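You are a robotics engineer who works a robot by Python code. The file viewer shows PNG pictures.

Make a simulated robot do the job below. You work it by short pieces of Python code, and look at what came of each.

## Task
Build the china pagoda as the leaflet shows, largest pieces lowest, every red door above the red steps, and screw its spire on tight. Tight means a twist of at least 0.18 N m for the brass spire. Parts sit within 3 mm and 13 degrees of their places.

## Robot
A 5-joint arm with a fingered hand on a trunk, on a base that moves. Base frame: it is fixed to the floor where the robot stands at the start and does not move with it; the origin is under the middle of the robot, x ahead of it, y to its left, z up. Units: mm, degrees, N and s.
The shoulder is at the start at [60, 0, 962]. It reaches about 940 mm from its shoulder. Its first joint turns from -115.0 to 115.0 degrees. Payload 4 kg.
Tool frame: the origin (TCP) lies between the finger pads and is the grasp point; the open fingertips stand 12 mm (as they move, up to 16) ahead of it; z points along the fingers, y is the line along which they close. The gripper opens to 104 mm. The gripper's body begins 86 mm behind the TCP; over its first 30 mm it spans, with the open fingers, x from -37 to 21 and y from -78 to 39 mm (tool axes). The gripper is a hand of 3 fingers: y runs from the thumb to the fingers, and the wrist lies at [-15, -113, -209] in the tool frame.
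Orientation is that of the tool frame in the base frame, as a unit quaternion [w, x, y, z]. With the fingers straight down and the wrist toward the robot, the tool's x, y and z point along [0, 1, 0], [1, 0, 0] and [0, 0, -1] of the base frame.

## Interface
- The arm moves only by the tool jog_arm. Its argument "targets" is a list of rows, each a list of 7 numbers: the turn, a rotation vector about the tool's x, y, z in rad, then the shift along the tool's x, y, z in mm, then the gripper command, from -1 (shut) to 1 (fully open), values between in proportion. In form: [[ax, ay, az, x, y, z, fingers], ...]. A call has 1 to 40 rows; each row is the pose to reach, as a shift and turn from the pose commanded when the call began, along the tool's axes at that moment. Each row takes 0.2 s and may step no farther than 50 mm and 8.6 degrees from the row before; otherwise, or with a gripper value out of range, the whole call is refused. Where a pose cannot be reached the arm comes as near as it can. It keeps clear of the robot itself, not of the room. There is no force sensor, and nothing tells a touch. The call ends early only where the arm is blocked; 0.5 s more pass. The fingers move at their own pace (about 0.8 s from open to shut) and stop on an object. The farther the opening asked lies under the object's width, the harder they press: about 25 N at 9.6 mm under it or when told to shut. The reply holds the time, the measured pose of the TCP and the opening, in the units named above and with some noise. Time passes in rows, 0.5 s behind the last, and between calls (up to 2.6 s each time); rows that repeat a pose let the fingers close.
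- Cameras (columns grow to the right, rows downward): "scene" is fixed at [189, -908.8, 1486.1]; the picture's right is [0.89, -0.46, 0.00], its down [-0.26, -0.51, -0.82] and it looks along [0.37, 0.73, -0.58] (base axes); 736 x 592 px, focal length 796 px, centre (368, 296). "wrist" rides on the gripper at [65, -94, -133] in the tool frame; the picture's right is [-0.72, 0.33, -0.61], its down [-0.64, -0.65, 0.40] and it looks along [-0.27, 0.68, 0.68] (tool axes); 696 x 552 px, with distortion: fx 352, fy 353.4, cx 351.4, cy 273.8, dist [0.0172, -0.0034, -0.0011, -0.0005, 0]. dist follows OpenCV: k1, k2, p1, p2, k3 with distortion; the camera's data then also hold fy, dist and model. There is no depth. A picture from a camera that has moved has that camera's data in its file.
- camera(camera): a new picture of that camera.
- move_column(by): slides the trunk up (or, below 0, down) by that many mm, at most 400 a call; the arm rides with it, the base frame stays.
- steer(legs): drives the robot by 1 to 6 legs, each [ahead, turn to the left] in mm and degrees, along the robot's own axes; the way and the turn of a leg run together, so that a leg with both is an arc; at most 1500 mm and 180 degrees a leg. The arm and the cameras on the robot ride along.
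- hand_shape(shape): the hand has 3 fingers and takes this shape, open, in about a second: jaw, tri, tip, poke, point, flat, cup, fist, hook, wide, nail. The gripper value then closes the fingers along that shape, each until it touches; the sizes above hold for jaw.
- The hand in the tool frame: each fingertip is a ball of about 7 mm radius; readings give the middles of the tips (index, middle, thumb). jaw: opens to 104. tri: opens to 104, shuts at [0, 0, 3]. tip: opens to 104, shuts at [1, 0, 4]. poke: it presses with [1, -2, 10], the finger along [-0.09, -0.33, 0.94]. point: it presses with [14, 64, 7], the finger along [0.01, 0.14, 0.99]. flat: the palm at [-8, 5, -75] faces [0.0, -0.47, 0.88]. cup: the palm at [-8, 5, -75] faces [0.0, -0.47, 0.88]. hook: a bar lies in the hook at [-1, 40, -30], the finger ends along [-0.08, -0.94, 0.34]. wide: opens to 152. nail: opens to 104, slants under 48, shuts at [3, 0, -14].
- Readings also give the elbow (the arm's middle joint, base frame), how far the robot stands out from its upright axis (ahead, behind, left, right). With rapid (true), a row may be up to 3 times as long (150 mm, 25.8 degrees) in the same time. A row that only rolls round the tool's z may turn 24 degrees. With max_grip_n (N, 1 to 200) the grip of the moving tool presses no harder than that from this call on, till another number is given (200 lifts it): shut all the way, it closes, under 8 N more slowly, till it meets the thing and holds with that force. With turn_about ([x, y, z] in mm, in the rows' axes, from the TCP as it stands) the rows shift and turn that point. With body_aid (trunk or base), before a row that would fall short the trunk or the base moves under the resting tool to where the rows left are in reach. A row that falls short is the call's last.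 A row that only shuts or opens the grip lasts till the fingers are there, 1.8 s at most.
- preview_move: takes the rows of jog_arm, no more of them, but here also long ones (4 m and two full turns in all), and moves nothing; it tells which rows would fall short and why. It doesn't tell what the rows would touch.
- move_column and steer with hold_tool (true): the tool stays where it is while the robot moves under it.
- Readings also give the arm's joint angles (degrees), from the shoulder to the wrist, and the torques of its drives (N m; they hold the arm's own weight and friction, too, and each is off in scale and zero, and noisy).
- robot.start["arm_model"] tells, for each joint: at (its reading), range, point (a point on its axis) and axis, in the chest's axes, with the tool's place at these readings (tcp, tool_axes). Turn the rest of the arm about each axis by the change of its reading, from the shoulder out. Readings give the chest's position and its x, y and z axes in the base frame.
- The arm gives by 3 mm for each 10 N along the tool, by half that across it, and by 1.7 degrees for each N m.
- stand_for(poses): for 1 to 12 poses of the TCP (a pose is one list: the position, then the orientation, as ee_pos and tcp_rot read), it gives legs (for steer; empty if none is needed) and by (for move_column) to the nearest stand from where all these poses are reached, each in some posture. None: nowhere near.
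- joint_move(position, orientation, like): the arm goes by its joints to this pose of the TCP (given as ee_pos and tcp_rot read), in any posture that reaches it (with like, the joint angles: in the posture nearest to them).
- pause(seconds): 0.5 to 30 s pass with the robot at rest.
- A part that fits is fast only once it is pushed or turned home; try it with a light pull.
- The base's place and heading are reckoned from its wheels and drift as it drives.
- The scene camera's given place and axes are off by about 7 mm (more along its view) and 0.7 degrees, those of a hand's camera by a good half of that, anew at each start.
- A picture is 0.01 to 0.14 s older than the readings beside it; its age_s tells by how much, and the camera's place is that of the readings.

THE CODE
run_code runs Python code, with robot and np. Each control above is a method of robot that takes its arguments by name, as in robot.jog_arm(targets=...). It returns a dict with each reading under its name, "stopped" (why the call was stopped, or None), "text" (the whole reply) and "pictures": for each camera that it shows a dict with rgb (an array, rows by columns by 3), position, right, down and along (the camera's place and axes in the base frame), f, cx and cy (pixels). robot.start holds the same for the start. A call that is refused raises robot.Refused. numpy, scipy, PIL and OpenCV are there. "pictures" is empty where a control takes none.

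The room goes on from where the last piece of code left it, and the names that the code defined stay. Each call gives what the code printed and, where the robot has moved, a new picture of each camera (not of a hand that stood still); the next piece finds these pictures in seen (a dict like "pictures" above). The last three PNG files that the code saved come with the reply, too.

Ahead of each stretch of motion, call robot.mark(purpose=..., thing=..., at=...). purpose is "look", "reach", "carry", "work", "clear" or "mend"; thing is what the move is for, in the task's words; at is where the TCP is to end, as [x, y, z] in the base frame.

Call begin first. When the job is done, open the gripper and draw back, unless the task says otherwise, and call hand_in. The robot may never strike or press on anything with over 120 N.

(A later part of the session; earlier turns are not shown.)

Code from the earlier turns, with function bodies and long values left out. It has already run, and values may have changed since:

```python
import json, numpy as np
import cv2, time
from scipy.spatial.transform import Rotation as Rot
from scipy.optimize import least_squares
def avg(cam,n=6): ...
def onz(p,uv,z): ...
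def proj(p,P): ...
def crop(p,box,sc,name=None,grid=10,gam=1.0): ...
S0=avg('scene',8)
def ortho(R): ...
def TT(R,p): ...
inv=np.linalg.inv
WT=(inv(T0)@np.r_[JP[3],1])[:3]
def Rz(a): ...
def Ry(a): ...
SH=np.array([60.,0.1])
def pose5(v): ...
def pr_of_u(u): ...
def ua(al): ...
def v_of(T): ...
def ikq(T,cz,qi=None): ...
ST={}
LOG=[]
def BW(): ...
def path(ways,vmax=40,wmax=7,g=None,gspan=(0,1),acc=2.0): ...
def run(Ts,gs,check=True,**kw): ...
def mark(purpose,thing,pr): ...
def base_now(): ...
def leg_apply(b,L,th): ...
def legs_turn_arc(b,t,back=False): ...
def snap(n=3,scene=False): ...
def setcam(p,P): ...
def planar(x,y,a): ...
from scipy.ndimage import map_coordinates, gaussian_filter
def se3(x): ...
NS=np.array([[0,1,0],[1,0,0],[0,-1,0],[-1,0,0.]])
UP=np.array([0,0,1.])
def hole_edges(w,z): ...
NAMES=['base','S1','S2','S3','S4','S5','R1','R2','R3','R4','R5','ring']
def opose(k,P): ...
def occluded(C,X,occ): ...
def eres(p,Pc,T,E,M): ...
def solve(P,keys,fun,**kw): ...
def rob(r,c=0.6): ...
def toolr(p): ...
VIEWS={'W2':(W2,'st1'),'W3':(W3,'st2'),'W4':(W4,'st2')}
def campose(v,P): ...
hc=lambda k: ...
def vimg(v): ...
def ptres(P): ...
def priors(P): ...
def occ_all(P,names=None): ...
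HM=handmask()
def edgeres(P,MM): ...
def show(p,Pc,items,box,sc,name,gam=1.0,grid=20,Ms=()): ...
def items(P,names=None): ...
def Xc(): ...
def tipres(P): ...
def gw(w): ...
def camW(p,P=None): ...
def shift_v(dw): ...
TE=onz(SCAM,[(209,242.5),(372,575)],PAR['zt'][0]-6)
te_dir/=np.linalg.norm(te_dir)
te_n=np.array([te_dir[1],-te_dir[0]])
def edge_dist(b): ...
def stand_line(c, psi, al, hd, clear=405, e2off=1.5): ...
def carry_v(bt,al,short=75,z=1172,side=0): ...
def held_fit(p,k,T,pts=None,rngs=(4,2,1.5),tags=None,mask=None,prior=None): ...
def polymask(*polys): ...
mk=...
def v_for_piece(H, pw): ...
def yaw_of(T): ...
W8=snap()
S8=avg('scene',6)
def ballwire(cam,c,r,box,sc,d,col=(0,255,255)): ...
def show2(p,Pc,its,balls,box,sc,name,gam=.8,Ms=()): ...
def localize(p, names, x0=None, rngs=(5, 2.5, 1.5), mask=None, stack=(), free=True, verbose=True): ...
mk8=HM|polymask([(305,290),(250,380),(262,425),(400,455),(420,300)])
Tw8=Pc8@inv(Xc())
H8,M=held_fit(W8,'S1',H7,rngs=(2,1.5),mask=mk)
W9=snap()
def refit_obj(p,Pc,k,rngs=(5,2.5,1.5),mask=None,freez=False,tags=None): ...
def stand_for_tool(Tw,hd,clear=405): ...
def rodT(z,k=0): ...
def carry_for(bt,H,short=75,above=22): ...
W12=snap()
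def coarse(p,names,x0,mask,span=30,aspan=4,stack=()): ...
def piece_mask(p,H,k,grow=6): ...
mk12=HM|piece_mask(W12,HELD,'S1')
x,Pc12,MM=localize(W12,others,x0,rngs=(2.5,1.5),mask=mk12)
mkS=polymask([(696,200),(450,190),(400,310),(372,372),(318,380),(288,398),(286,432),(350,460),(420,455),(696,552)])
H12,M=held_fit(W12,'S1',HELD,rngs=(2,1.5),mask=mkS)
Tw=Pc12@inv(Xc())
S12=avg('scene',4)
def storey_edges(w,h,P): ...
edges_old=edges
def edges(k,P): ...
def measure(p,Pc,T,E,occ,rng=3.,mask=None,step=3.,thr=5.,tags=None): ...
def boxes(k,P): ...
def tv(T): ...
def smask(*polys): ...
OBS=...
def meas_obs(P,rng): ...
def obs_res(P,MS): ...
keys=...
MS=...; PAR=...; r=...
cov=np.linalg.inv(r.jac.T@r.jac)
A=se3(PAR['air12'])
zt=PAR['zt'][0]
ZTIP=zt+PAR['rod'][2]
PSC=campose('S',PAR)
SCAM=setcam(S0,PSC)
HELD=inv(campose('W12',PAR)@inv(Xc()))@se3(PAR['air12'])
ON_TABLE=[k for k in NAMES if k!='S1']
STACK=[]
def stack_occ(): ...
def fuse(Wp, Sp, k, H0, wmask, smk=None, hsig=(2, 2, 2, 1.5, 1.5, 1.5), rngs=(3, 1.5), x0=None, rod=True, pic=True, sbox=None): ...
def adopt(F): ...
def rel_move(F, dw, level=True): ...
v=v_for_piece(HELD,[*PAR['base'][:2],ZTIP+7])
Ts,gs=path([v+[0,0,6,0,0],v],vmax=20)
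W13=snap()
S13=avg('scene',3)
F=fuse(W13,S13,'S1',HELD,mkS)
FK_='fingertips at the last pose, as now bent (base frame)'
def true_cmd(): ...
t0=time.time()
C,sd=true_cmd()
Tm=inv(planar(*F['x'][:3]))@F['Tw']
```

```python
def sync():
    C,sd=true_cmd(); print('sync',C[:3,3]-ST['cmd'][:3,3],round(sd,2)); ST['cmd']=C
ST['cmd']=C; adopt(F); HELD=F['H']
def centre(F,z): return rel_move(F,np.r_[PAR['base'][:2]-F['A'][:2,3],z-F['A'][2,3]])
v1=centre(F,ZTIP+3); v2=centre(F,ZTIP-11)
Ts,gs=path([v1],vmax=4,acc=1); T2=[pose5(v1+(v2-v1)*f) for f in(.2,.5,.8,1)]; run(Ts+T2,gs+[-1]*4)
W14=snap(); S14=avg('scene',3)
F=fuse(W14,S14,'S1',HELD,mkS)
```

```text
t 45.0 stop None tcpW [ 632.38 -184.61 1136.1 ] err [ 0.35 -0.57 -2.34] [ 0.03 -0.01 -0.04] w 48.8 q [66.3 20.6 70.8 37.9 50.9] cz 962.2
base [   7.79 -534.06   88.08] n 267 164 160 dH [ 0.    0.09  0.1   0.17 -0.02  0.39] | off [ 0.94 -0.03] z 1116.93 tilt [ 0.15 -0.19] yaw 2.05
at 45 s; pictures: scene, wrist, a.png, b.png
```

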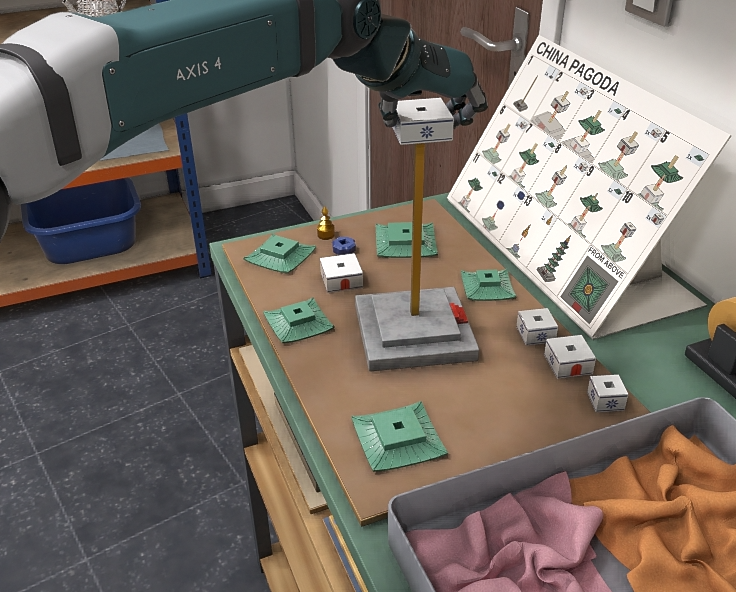

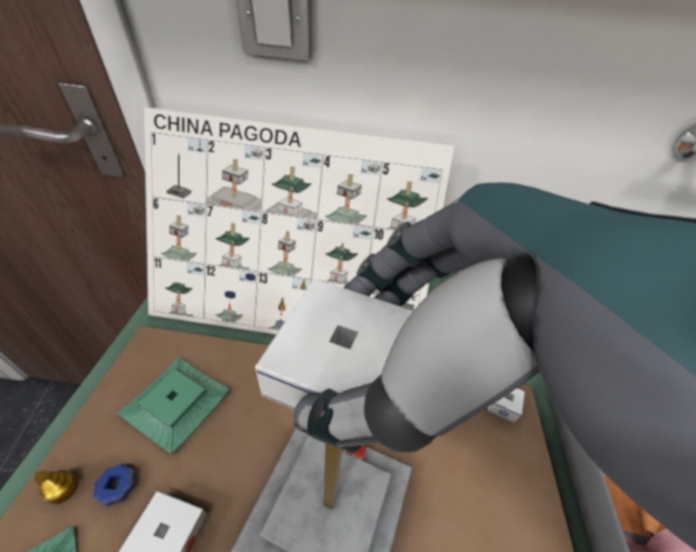

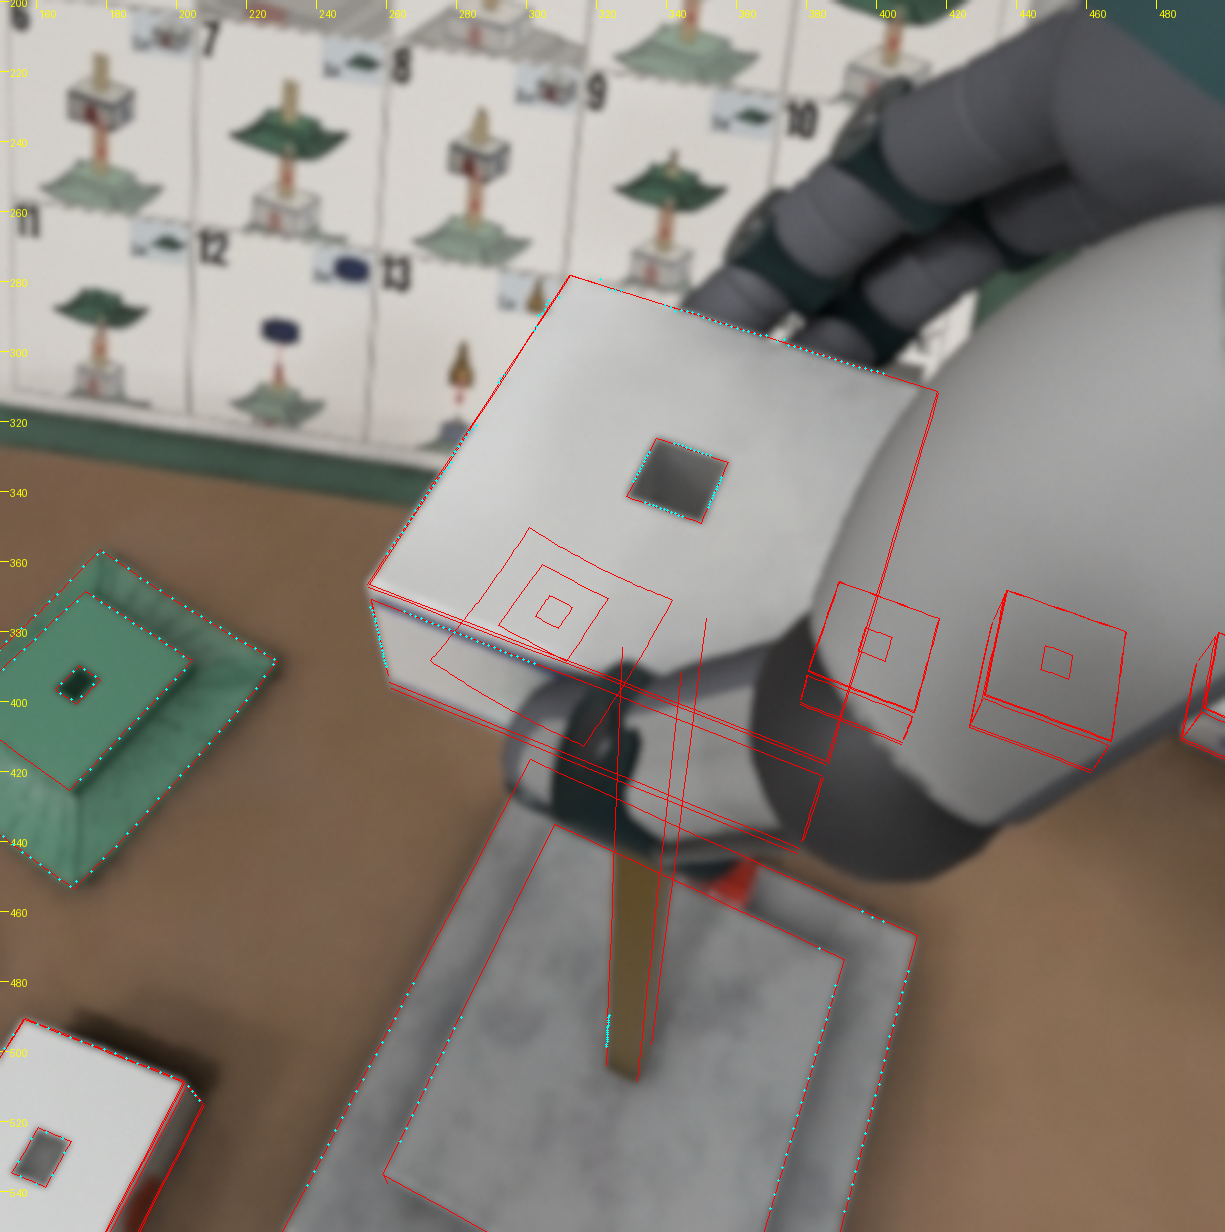

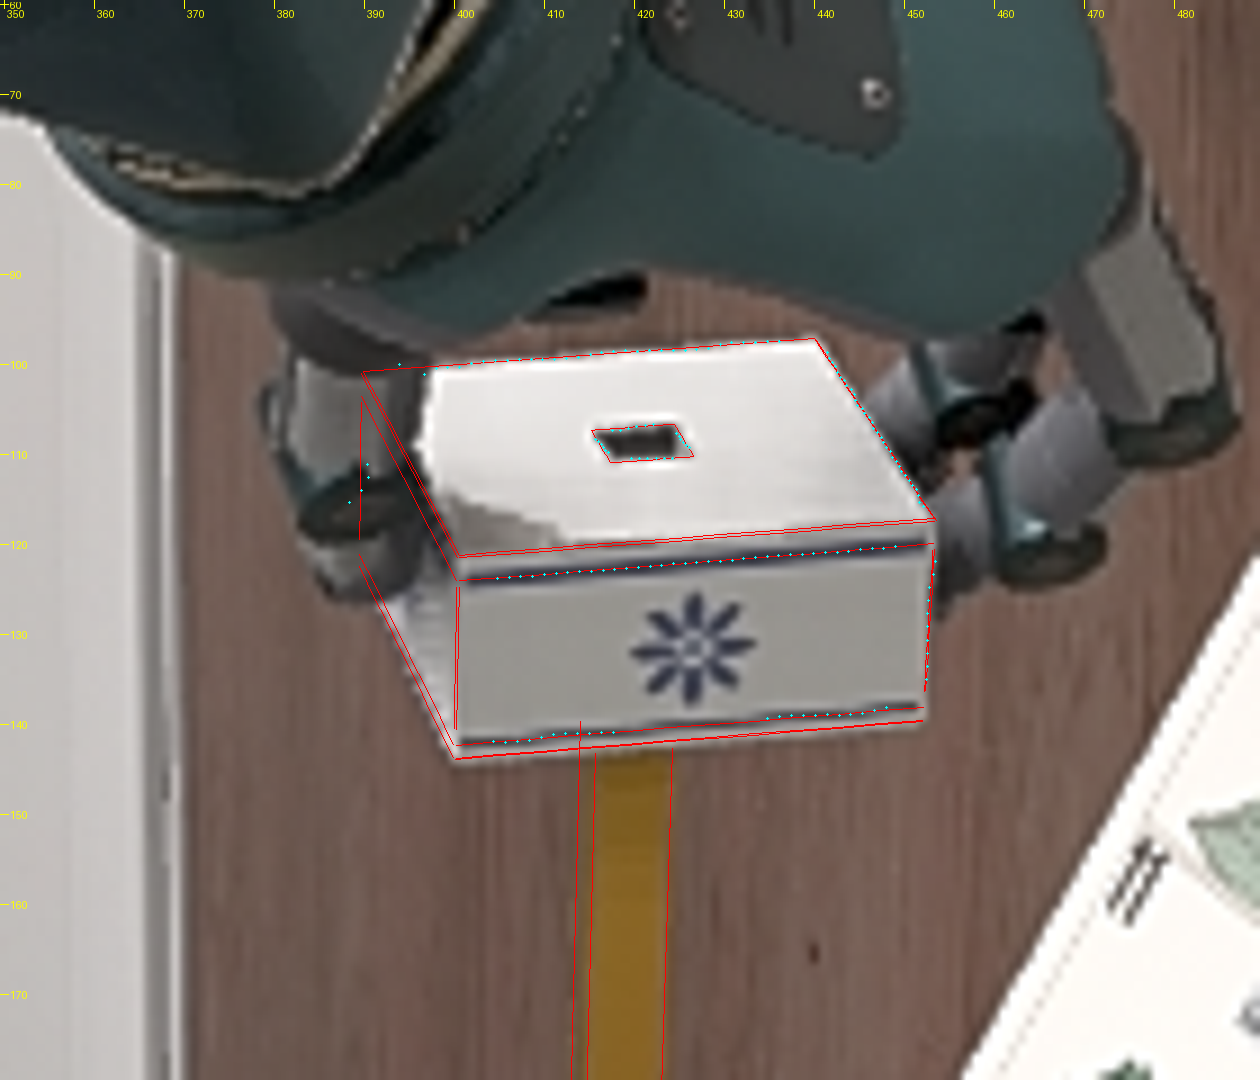

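```python
adopt(F); HELD=F['H']
v1=centre(F,ZTIP-14); v2=centre(F,ZTIP-40)
Ts=[pose5(v1)]+[pose5(v1+(v2-v1)*f) for f in(.15,.3,.48,.68,.87,1)]; r=run(Ts,[-1]*len(Ts)); print(r['joint torques'],LOG[-2]['joint torques'])
W15=snap(); S15=avg('scene',3)
F=fuse(W15,S15,'S1',HELD,mkS)
```

```text
t 46.7 stop None tcpW [ 632.88 -186.05 1110.4 ] err [-0.9  -2.16  0.95] [0.11 0.04 0.29] w 48.9 q [66.3 20.4 75.4 33.6 51. ] cz 962.2
[0.25, -16.43, 1.29, -8.96, -0.13, -1.23, 0.03] [-0.02, -17.55, 1.57, -9.01, -0.16, -1.06, 0.04]
base [   7.04 -532.5    88.04] n 267 152 135 dH [-0.12  0.2  -0.23 -0.36  0.5  -0.38] | off [0.29 0.37] z 1090.01 tilt [0.01 0.4 ] yaw 1.67
at 47 s; pictures: scene, wrist, a.png, b.png
```

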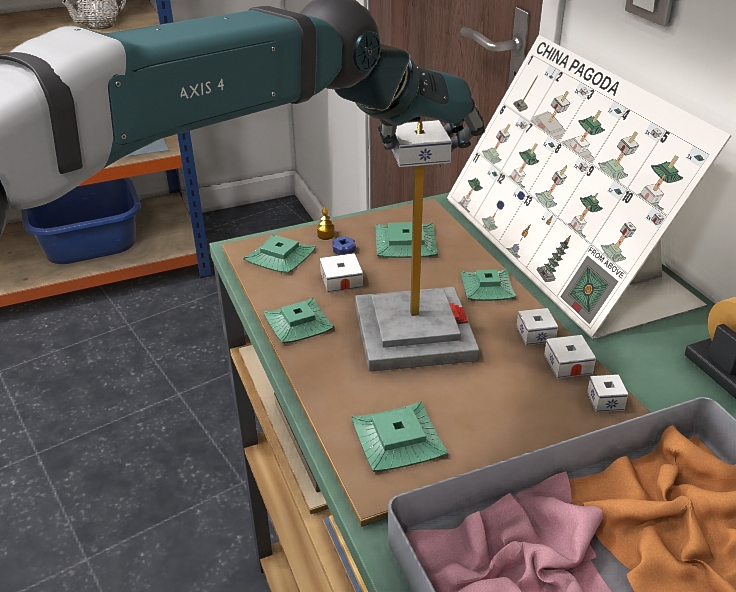

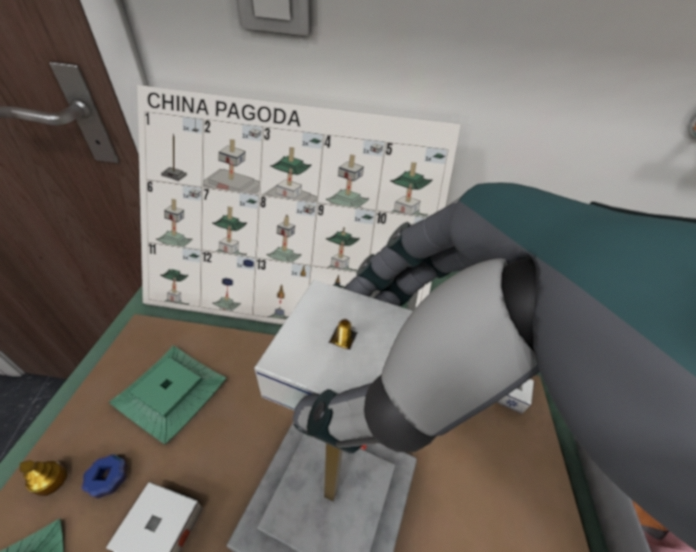

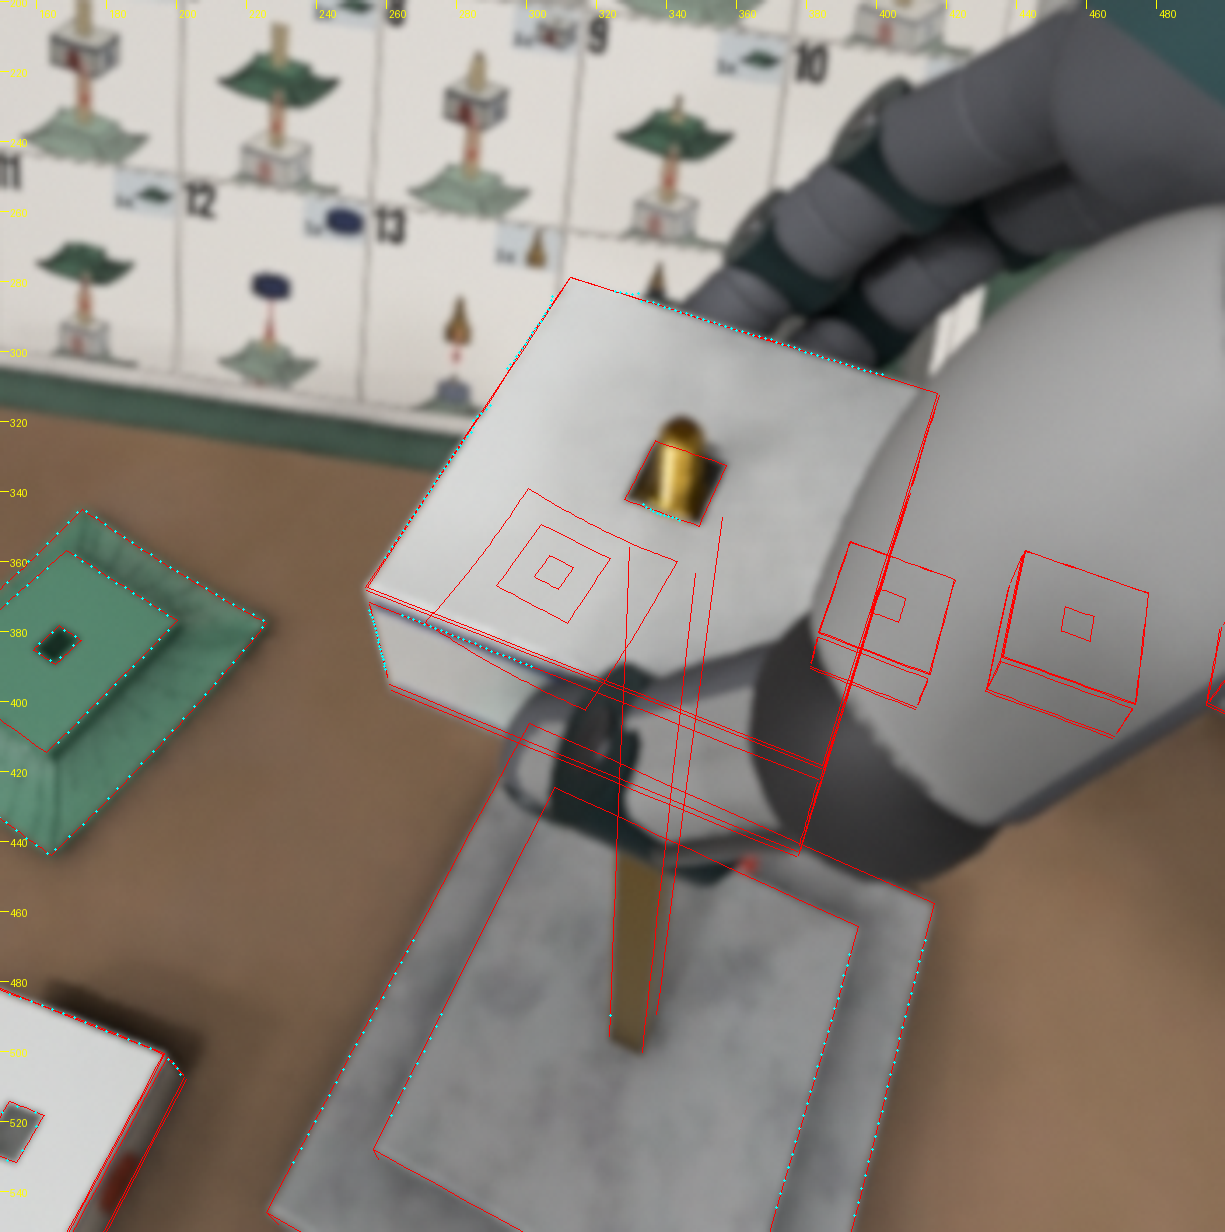

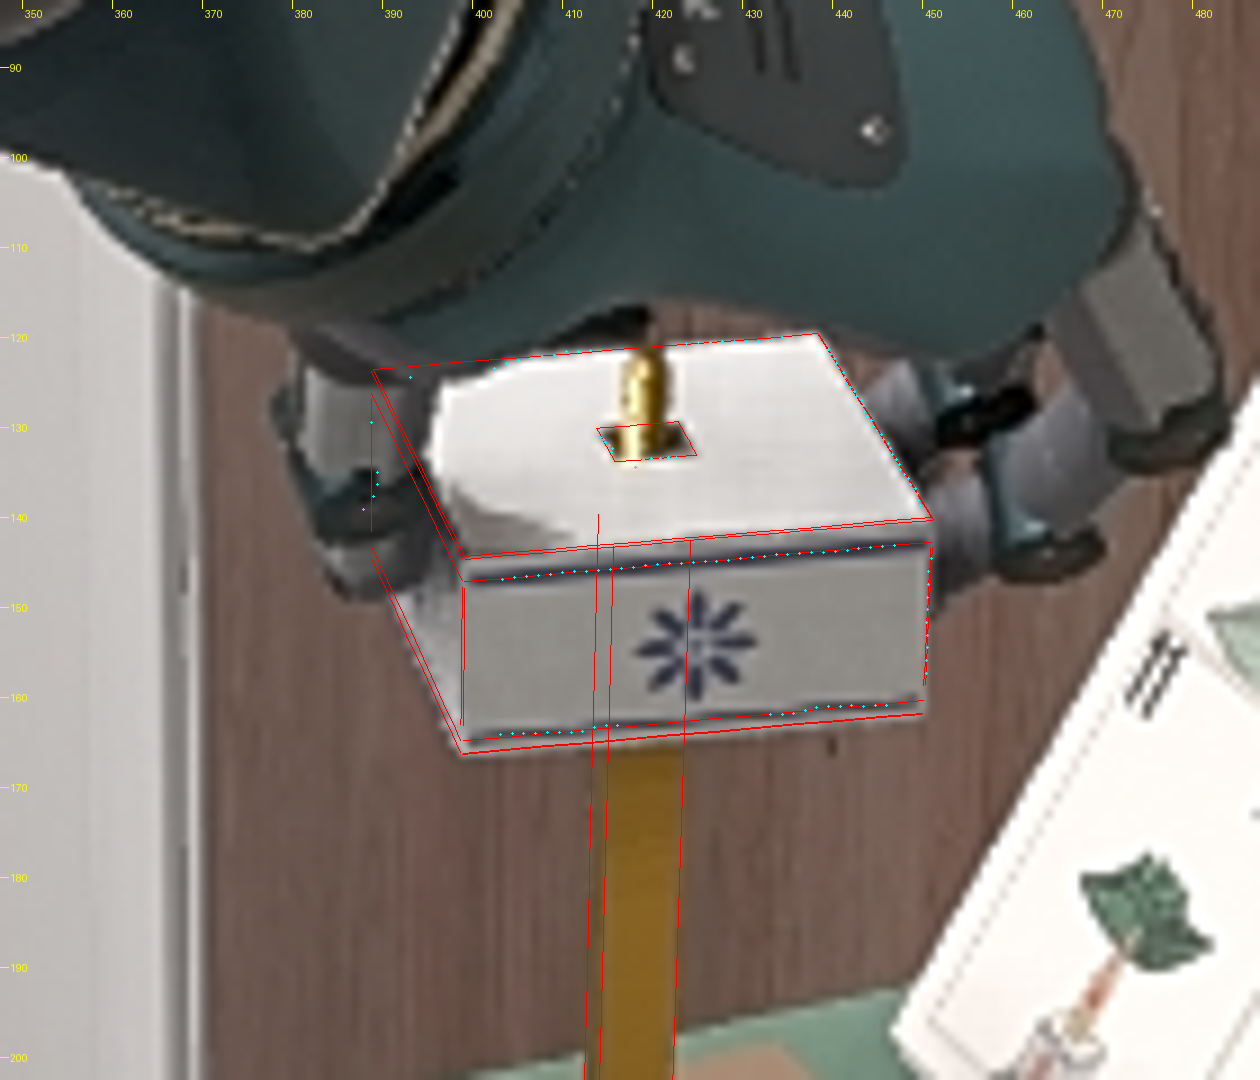

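```python
HELD=F['H']
Ts,gs=path([shift_v([0,0,-115])],vmax=18); r=run(Ts,gs); print(r['joint torques'])
W16=snap(); S16=avg('scene',3)
mkR=mkS|polymask([(325,345),(325,0),(420,0),(365,345)])
F=fuse(W16,S16,'S1',HELD,mkR)
```

```text
t 48.8 stop None tcpW [ 632.13 -185.3   995.5 ] err [-0.18 -1.38  1.05] [0.11 0.04 0.29] w 48.9 q [66.2 23.5 89.6 16.4 51. ] cz 962.2
[0.07, -17.63, 1.45, -8.94, -0.14, -1.24, 0.05]
base [   8.12 -532.93   88.1 ] n 424 127 97 dH [-0.62  0.51  0.72  0.04 -0.68  0.13] | off [-0.13  0.  ] z 976.37 tilt [-0.06 -0.35] yaw 1.85
at 49 s; pictures: scene, wrist, a.png, b.png
```

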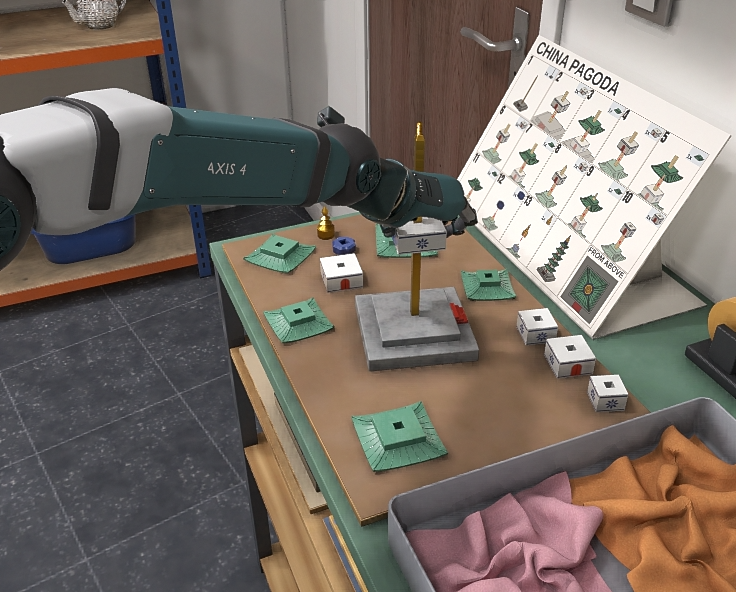

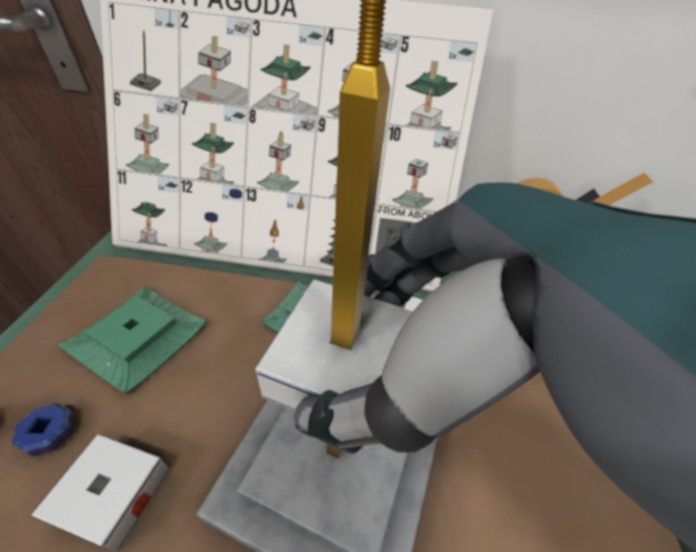

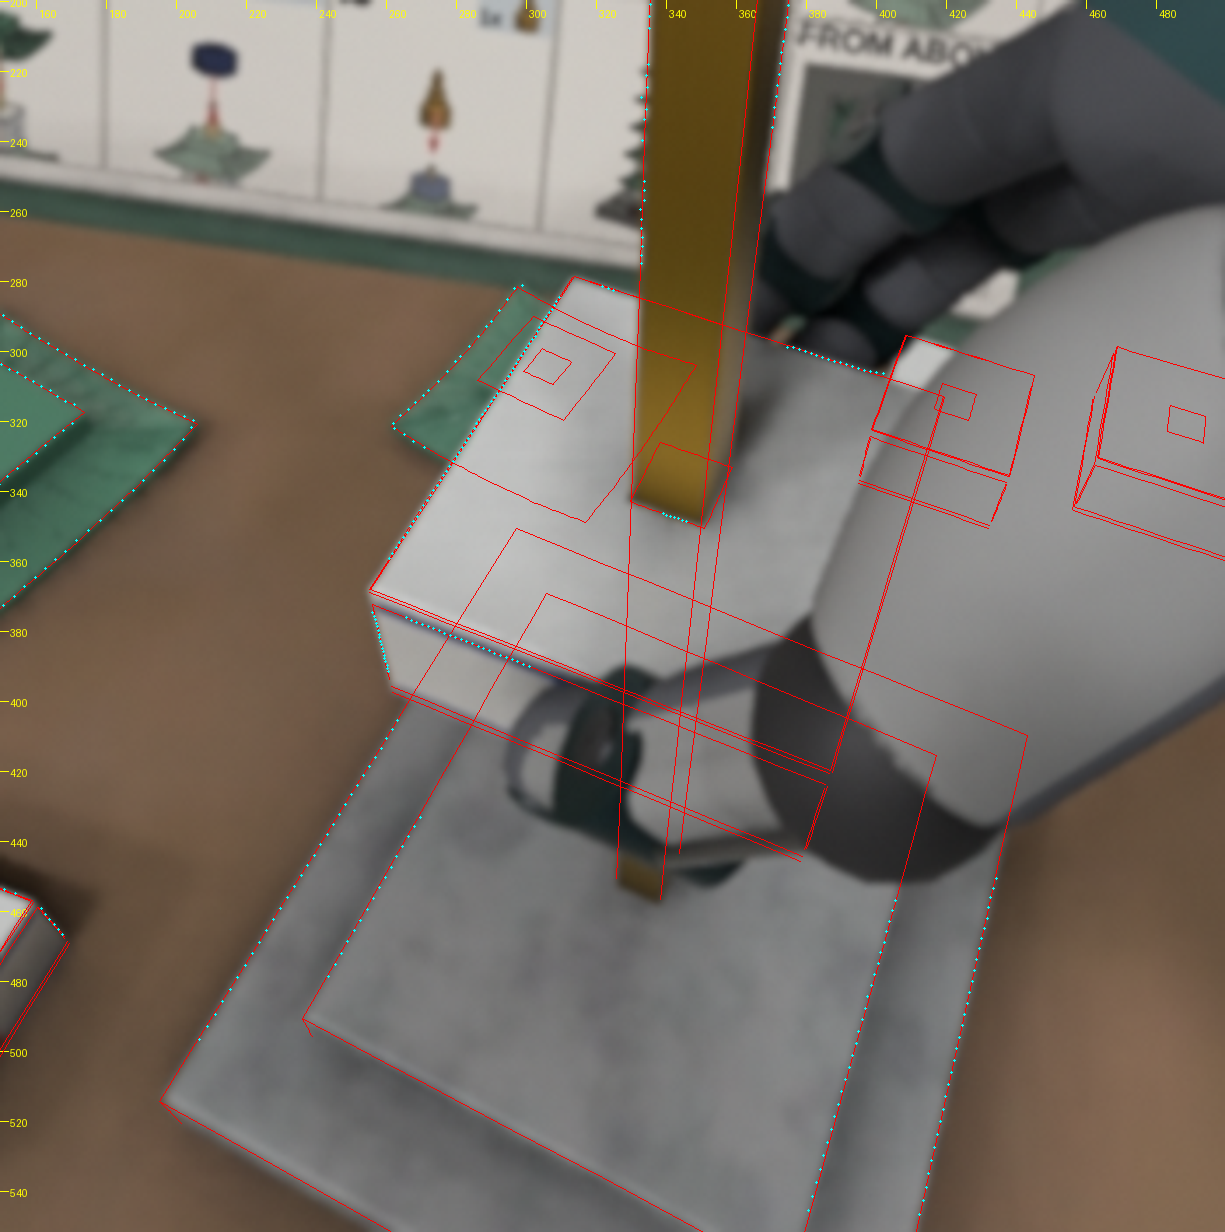

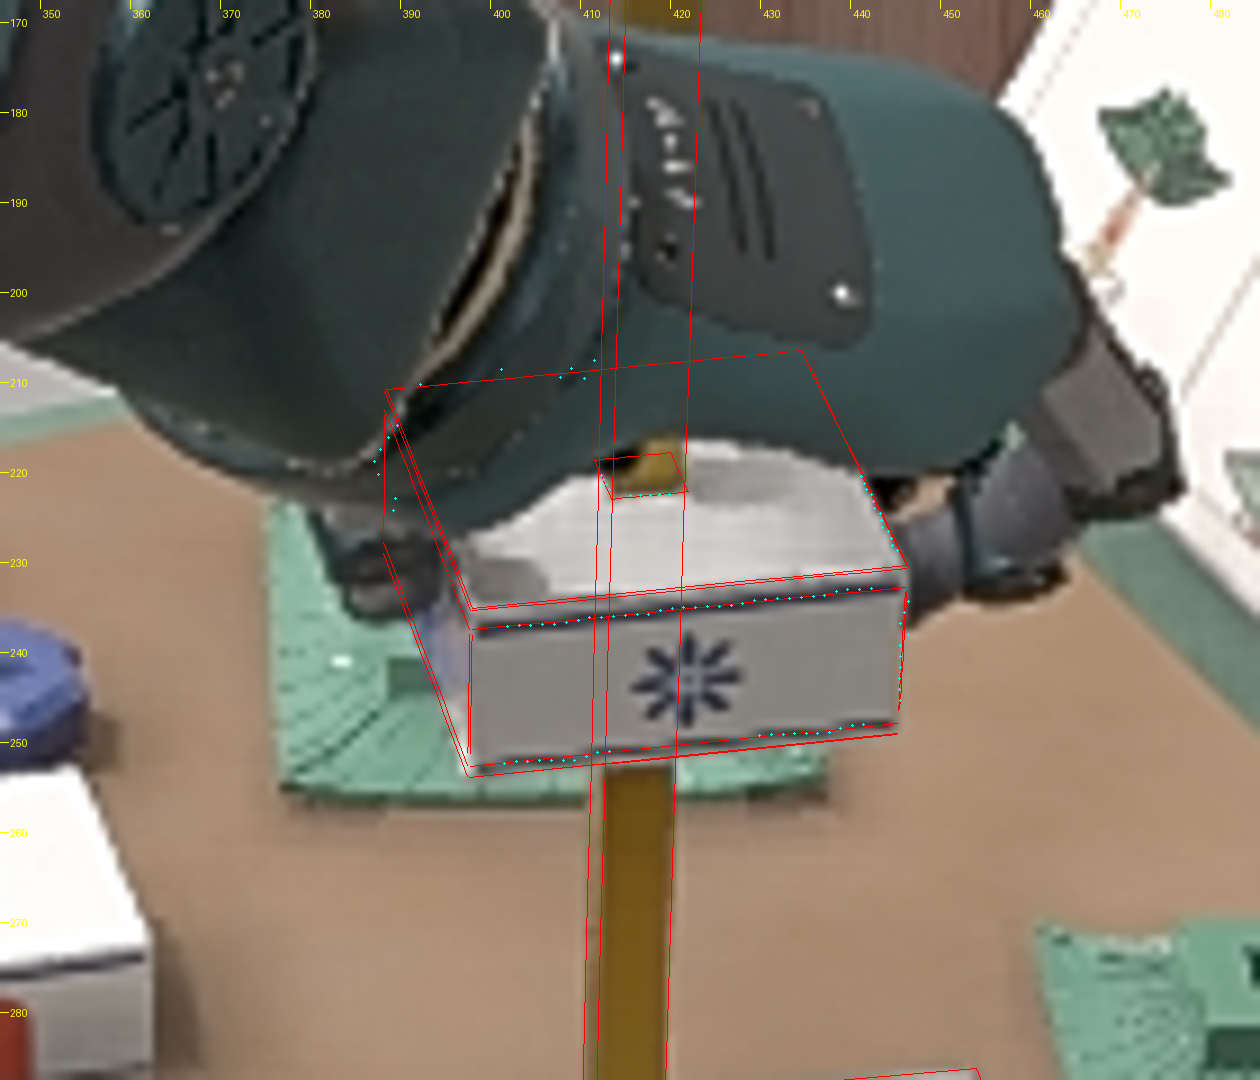

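```python
ZSEAT=zt+PAR['bd'][3]
dz=ZSEAT-F['A'][2,3]-0.3
Ts,gs=path([shift_v([0,0,dz+3])],vmax=20); Ts+=[pose5(shift_v([0,0,dz]))]; gs+=[-1]; r=run(Ts,gs); print(r['joint torques'])
W17=snap(); F=fuse(W17,None,'S1',F['H'],mkR,pic=False)
assert abs(F['A'][2,3]-ZSEAT)<1.5
mark('clear','largest storey',(ST['cmd']@np.array([0,0,-70,1]))[:3])
r=run([ST['cmd']],[gw(78)]); print(r['fingertips'])
W18=snap(); show(W18,camW(W18),items(PAR,ON_TABLE)+[(rodT(ZSEAT,1),edges('S1',PAR))],(150,200,500,552),3.5,'a.png')
```

```text
t 50.9 stop None tcpW [ 631.47 -186.26  884.  ] err [-0.2  -2.08  3.16] [-0.13  0.16  0.3 ] w 48.7 q [66.3 31.4 97.   0.8 51. ] cz 961.4
[-1.15, -13.83, 1.4, -5.35, -0.15, -0.15, -0.1]
base [   6.47 -535.2    88.15] n 699 123 0 dH [ 0.48 -0.04  0.32  0.55  0.49 -0.34] | off [-0.09 -0.04] z 865.21 tilt [ 0.41 -0.14] yaw 1.5
Traceback (most recent call last):
  File "code38", line 6, in <module>
    assert abs(F['A'][2,3]-ZSEAT)<1.5
           ^^^^^^^^^^^^^^^^^^^^^^^^^^
AssertionError
at 51 s; pictures: scene, wrist
```

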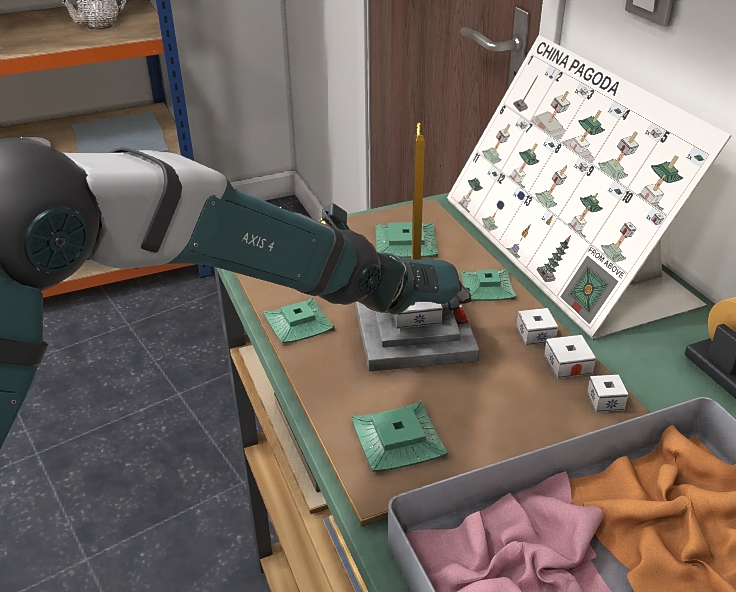

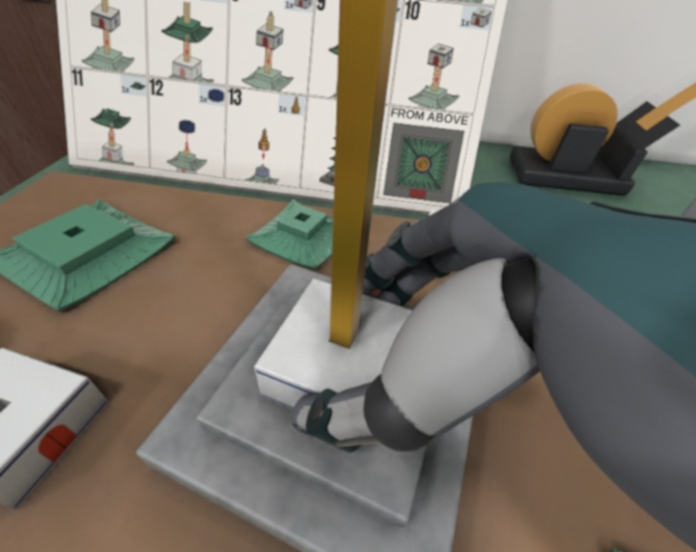

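```python
S17=avg('scene',5)
F=fuse(W17,S17,'S1',F['H'],mkR,smk=smask([(350,250),(480,250),(480,310),(445,308),(395,312),(350,320)]))
crop(S17,(380,285,480,350),12,'c.png',gam=.8)
print(W17['tips']@F['Tw'][:3,:3].T+F['Tw'][:3,3])
```

```text
base [   6.46 -535.19   88.15] n 698 124 44 dH [ 0.06 -0.07 -0.08 -0.11 -0.13 -0.05] | off [-0.01  0.  ] z 865.12 tilt [ 0.27 -0.22] yaw 1.45
[[ 664.43 -187.48  885.42]
 [ 661.45 -200.24  875.54]
 [ 598.84 -173.39  882.58]]
at 51 s; pictures: a.png, b.png, c.png
```

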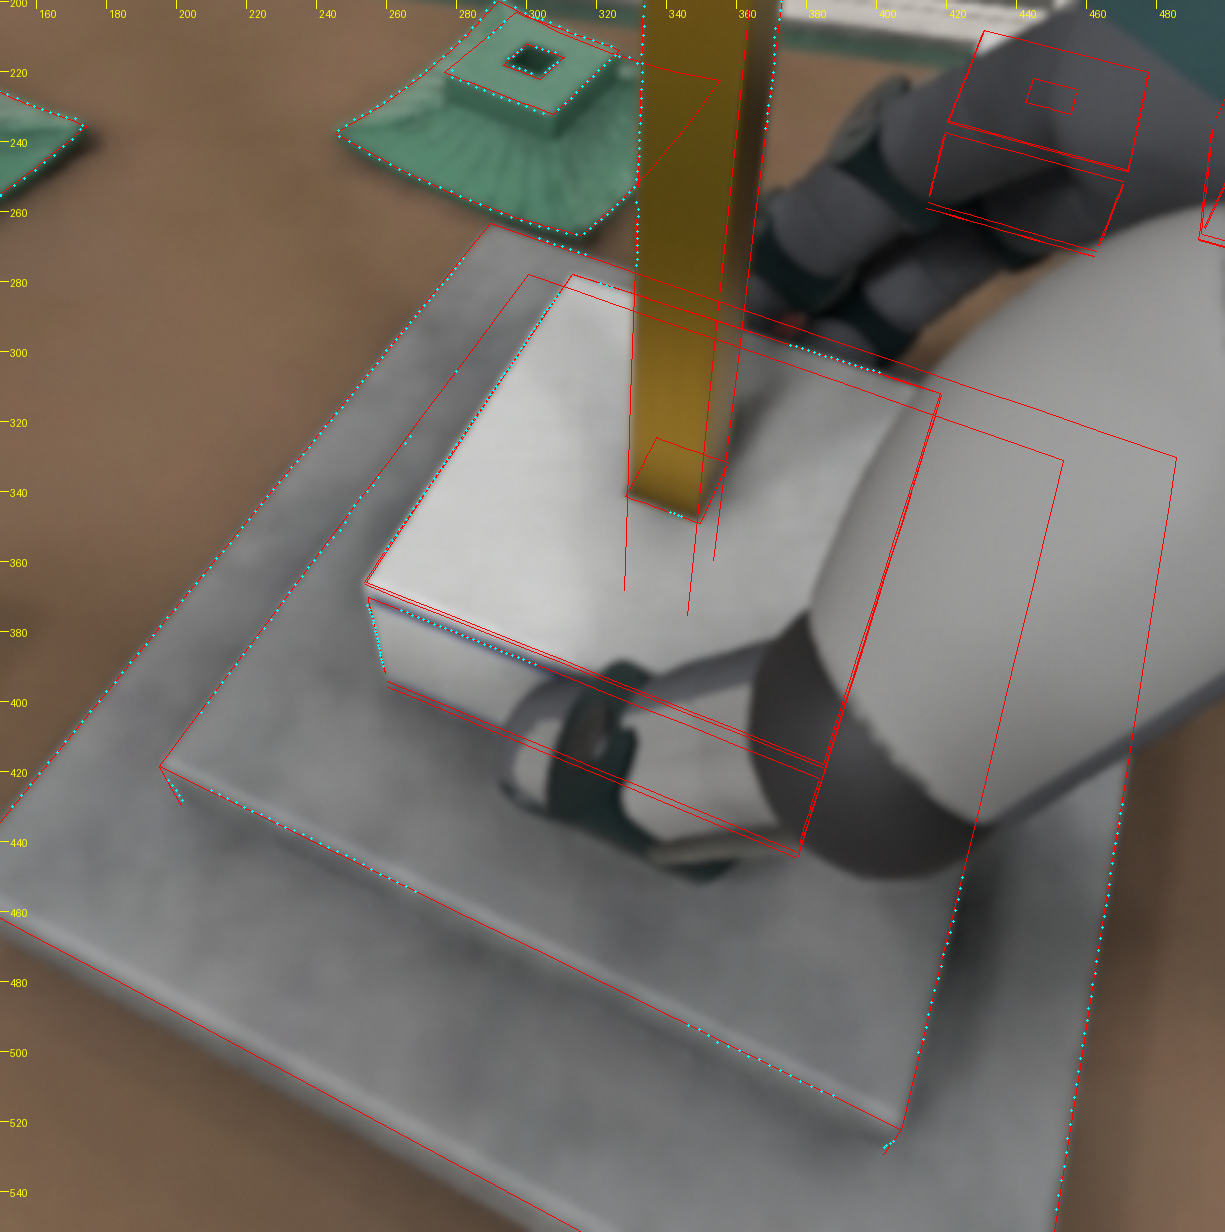

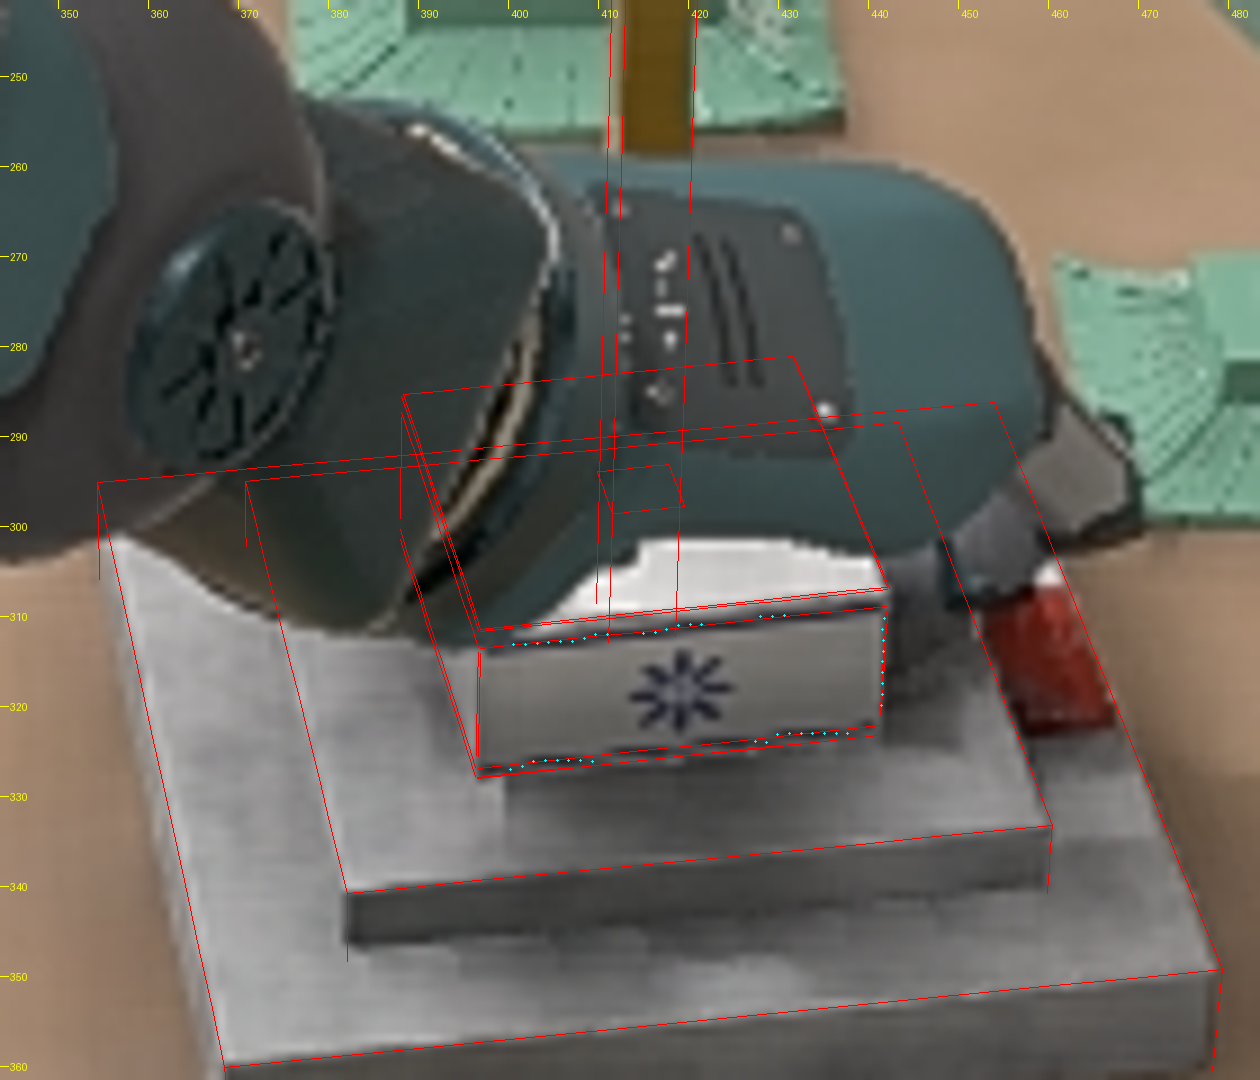

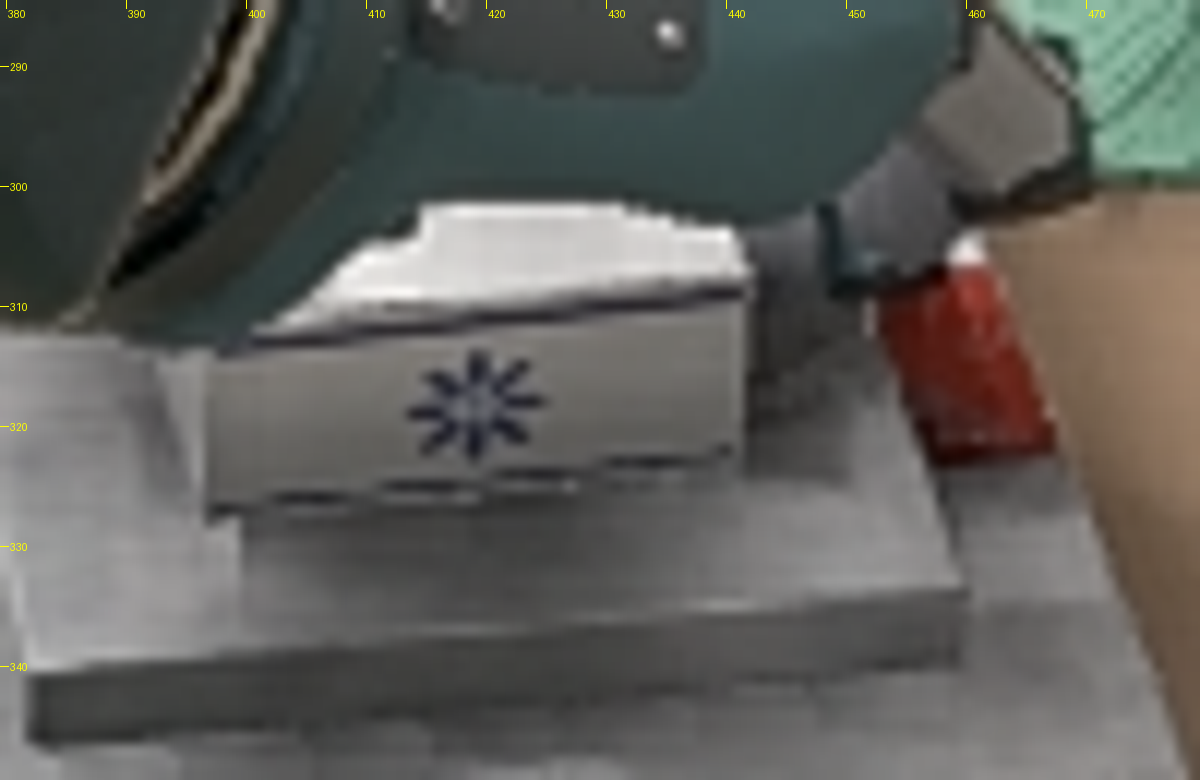

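```python
STACK=[('S1',F['A'].copy())]; ZTOP=F['A'][2,3]+PAR['hs'][0]
def seg(a,b,r0,r1,n): return [(*(np.array(a)+(np.array(b)-np.array(a))*t),r0+(r1-r0)*t) for t in np.linspace(0,1,n)]
def hand_spheres(w,tips=False):
    y=w/2+7
    S=seg(WT,(-15,-71,-153),45,48,4)+seg((-15,-71,-153),(-12,-45,-118),40,36,3)+seg((-8,-52,-100),(-8,14,-92),31,29,5)
    S+=seg((0,-48,-82),(0,-y-8,-28),19,12,6)+seg((9,30,-80),(8,y+13,-34),11,11,6)+seg((-14,30,-80),(-14,y+13,-34),11,11,6)
    S+=[(69,-101,-141,27),(55,-122,-170,16)]+seg((15,-72,-150),(60,-95,-140),10,10,4)
    if tips: S+=seg((0,-y-8,-28),(0,-y,3),11,8,4)+seg((8,y+13,-34),(6,y,4),10,7,4)+seg((-14,y+13,-34),(-11,y,4),10,7,4)
    return np.array(S)
def arm_spheres(Tr,cz):
    w=Tr[:3,:3]@WT+Tr[:3,3]; s_=np.r_[SH,cz]; d=w-s_; L=np.linalg.norm(d); l1,l2=341.5,356.6
    a=(l1*l1-l2*l2+L*L)/(2*L); hh=np.sqrt(max(l1*l1-a*a,0)); n=UP-d*(d[2]/L/L); n/=np.linalg.norm(n); e=s_+d/L*a+n*hh
    return np.array(seg(e,w,62,42,12)),L
def sd_box(P,T,hx,hy,z0,z1):
    q=(P-T[:3,3])@T[:3,:3]; d=np.abs(q-[0,0,(z0+z1)/2])-[hx,hy,(z1-z0)/2]
    return np.linalg.norm(np.maximum(d,0),axis=1)+np.minimum(d.max(1),0)
SPIRE=onz(SCAM,[(325.3,233.5)],zt)[0]; print('spire',SPIRE)
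LF=onz(SCAM,[(447.5,199.5),(593.5,337.5)],zt-5); lfy=np.degrees(np.arctan2(*(LF[0]-LF[1])[1::-1]))-90
BN=onz(SCAM,[(390,500),(705,397)],885); print(LF,BN)
def obstacles(skip=()):
    O=[('table',planar(*(TE[0][:2]+te_n*350-te_dir*430),-4.9),350,430,0,zt),('leaflet',TT(Rz(lfy)@Ry(40),LF.mean(0)),3,215,0,340),
       ('bin',planar(*(BN.mean(0)[:2]-te_dir*110),-4.9),200,115,zt,886)]
    if 'spire' not in skip: O.append(('spire',planar(*SPIRE[:2],0),12,12,zt,zt+50))
    for k,T in [(k,opose(k,PAR)) for k in ON_TABLE]+STACK:
        if k in skip: continue
        bx=boxes(k,PAR)+([(PAR['we'][int(k[1])-1],0,5)] if k[0]=='R' else [])
        O+=[(k if w>12 else 'rod',T,w/2,w/2,z0,z1+(2 if k=='base' else 0)) for w,z0,z1 in bx]
    return O
def clearance(Trs,Bs=None,w=80,skip=(),tips=True,n=4):
    O=obstacles(skip); best={}; Lmax=0
    for i,Tr in enumerate(Trs):
        B=BW() if Bs is None else Bs[i]; h=hand_spheres(w[i] if np.ndim(w) else w,tips); a,L=arm_spheres(Tr,ST['cz']); Lmax=max(L,Lmax)
        P=np.r_[h[:,:3]@Tr[:3,:3].T+Tr[:3,3],a[:,:3]]@B[:3,:3].T+B[:3,3]; rr=np.r_[h[:,3],a[:,3]]
        for name,*bx in O:
            d=sd_box(P,*bx)-rr; j=d.argmin()
            if name not in best or d[j]<best[name][0]: best[name]=(round(d[j],1),i,int(j))
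    out=sorted(best.items(),key=lambda a:a[1][0])[:n]; print('clear',[(k,float(v[0]),v[1],v[2]) for k,v in out],'reach',round(Lmax)); return out[0][1][0]
def drive_poses(b,legs,n=15):
    out=[]
    for L,th in legs:
        out+=[planar(*leg_apply(b,L*f,th*f)) for f in np.linspace(0,1,n)]; b=leg_apply(b,L,th)
    return out
def tool_for(c,psi,al,z,e2off=0.):
    e1=np.array([np.cos(np.radians(psi)),np.sin(np.radians(psi)),0]); e2=np.array([-e1[1],e1[0],0]); a=np.radians(al)
    return TT(np.array([np.cos(a)*e2+np.sin(a)*UP,e1,np.sin(a)*e2-np.cos(a)*UP]).T,np.r_[c[:2],z]-e2*e2off)
Tg=tool_for(PAR['R1'],PAR['R1'][2],34,zt+20); bt,t,j1=stand_for_tool(Tg,87.5); print(bt,t,j1)
clearance([inv(planar(*bt))@Tg],[planar(*bt)],w=70,skip=('R1',))
v0=v_of(ST['cmd']); back=ST['cmd'][:3,2]*-1
d=v0[:2]-SH; d/=np.linalg.norm(d)
v1=v0+np.r_[back*55,0,0]; v2=np.r_[v0[:2]-d*150,975,pr_of_u(ua(34))]
Ts,gs=path([v1,v2],vmax=30); clearance(Ts,w=78,skip=('S1',))
legs=legs_turn_arc(base_now(),bt); print(legs); Bs=drive_poses(base_now(),legs); clearance([Ts[-1]]*len(Bs),Bs,w=104)
```

```text
spire [635.1  101.85 832.69]
[[ 869.86  111.63  827.69]
 [ 835.98 -300.65  827.69]] [[ 444.72 -454.21  885.  ]
 [ 817.24 -491.43  885.  ]]
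[  27.8  -199.34   87.5 ] 553.0 77.5584456441169
clear [('table', 3.5, 0, 47), ('ring', 30.5, 0, 17), ('S2', 47.4, 0, 7), ('spire', 58.3, 0, 17)] reach 556
clear [('base', 7.2, 0, 47), ('rod', 31.3, 0, 39), ('table', 39.6, 0, 47), ('R4', 73.5, 0, 39)] reach 513
[[0, -2.902422973551552], [336.3498644400669, 2.3179777757281386]]
clear [('rod', 35.3, 20, 23), ('S1', 73.1, 19, 47), ('base', 93.7, 19, 47), ('spire', 95.0, 29, 47)] reach 407
at 51 s; pictures: none, as the robot has not moved
```

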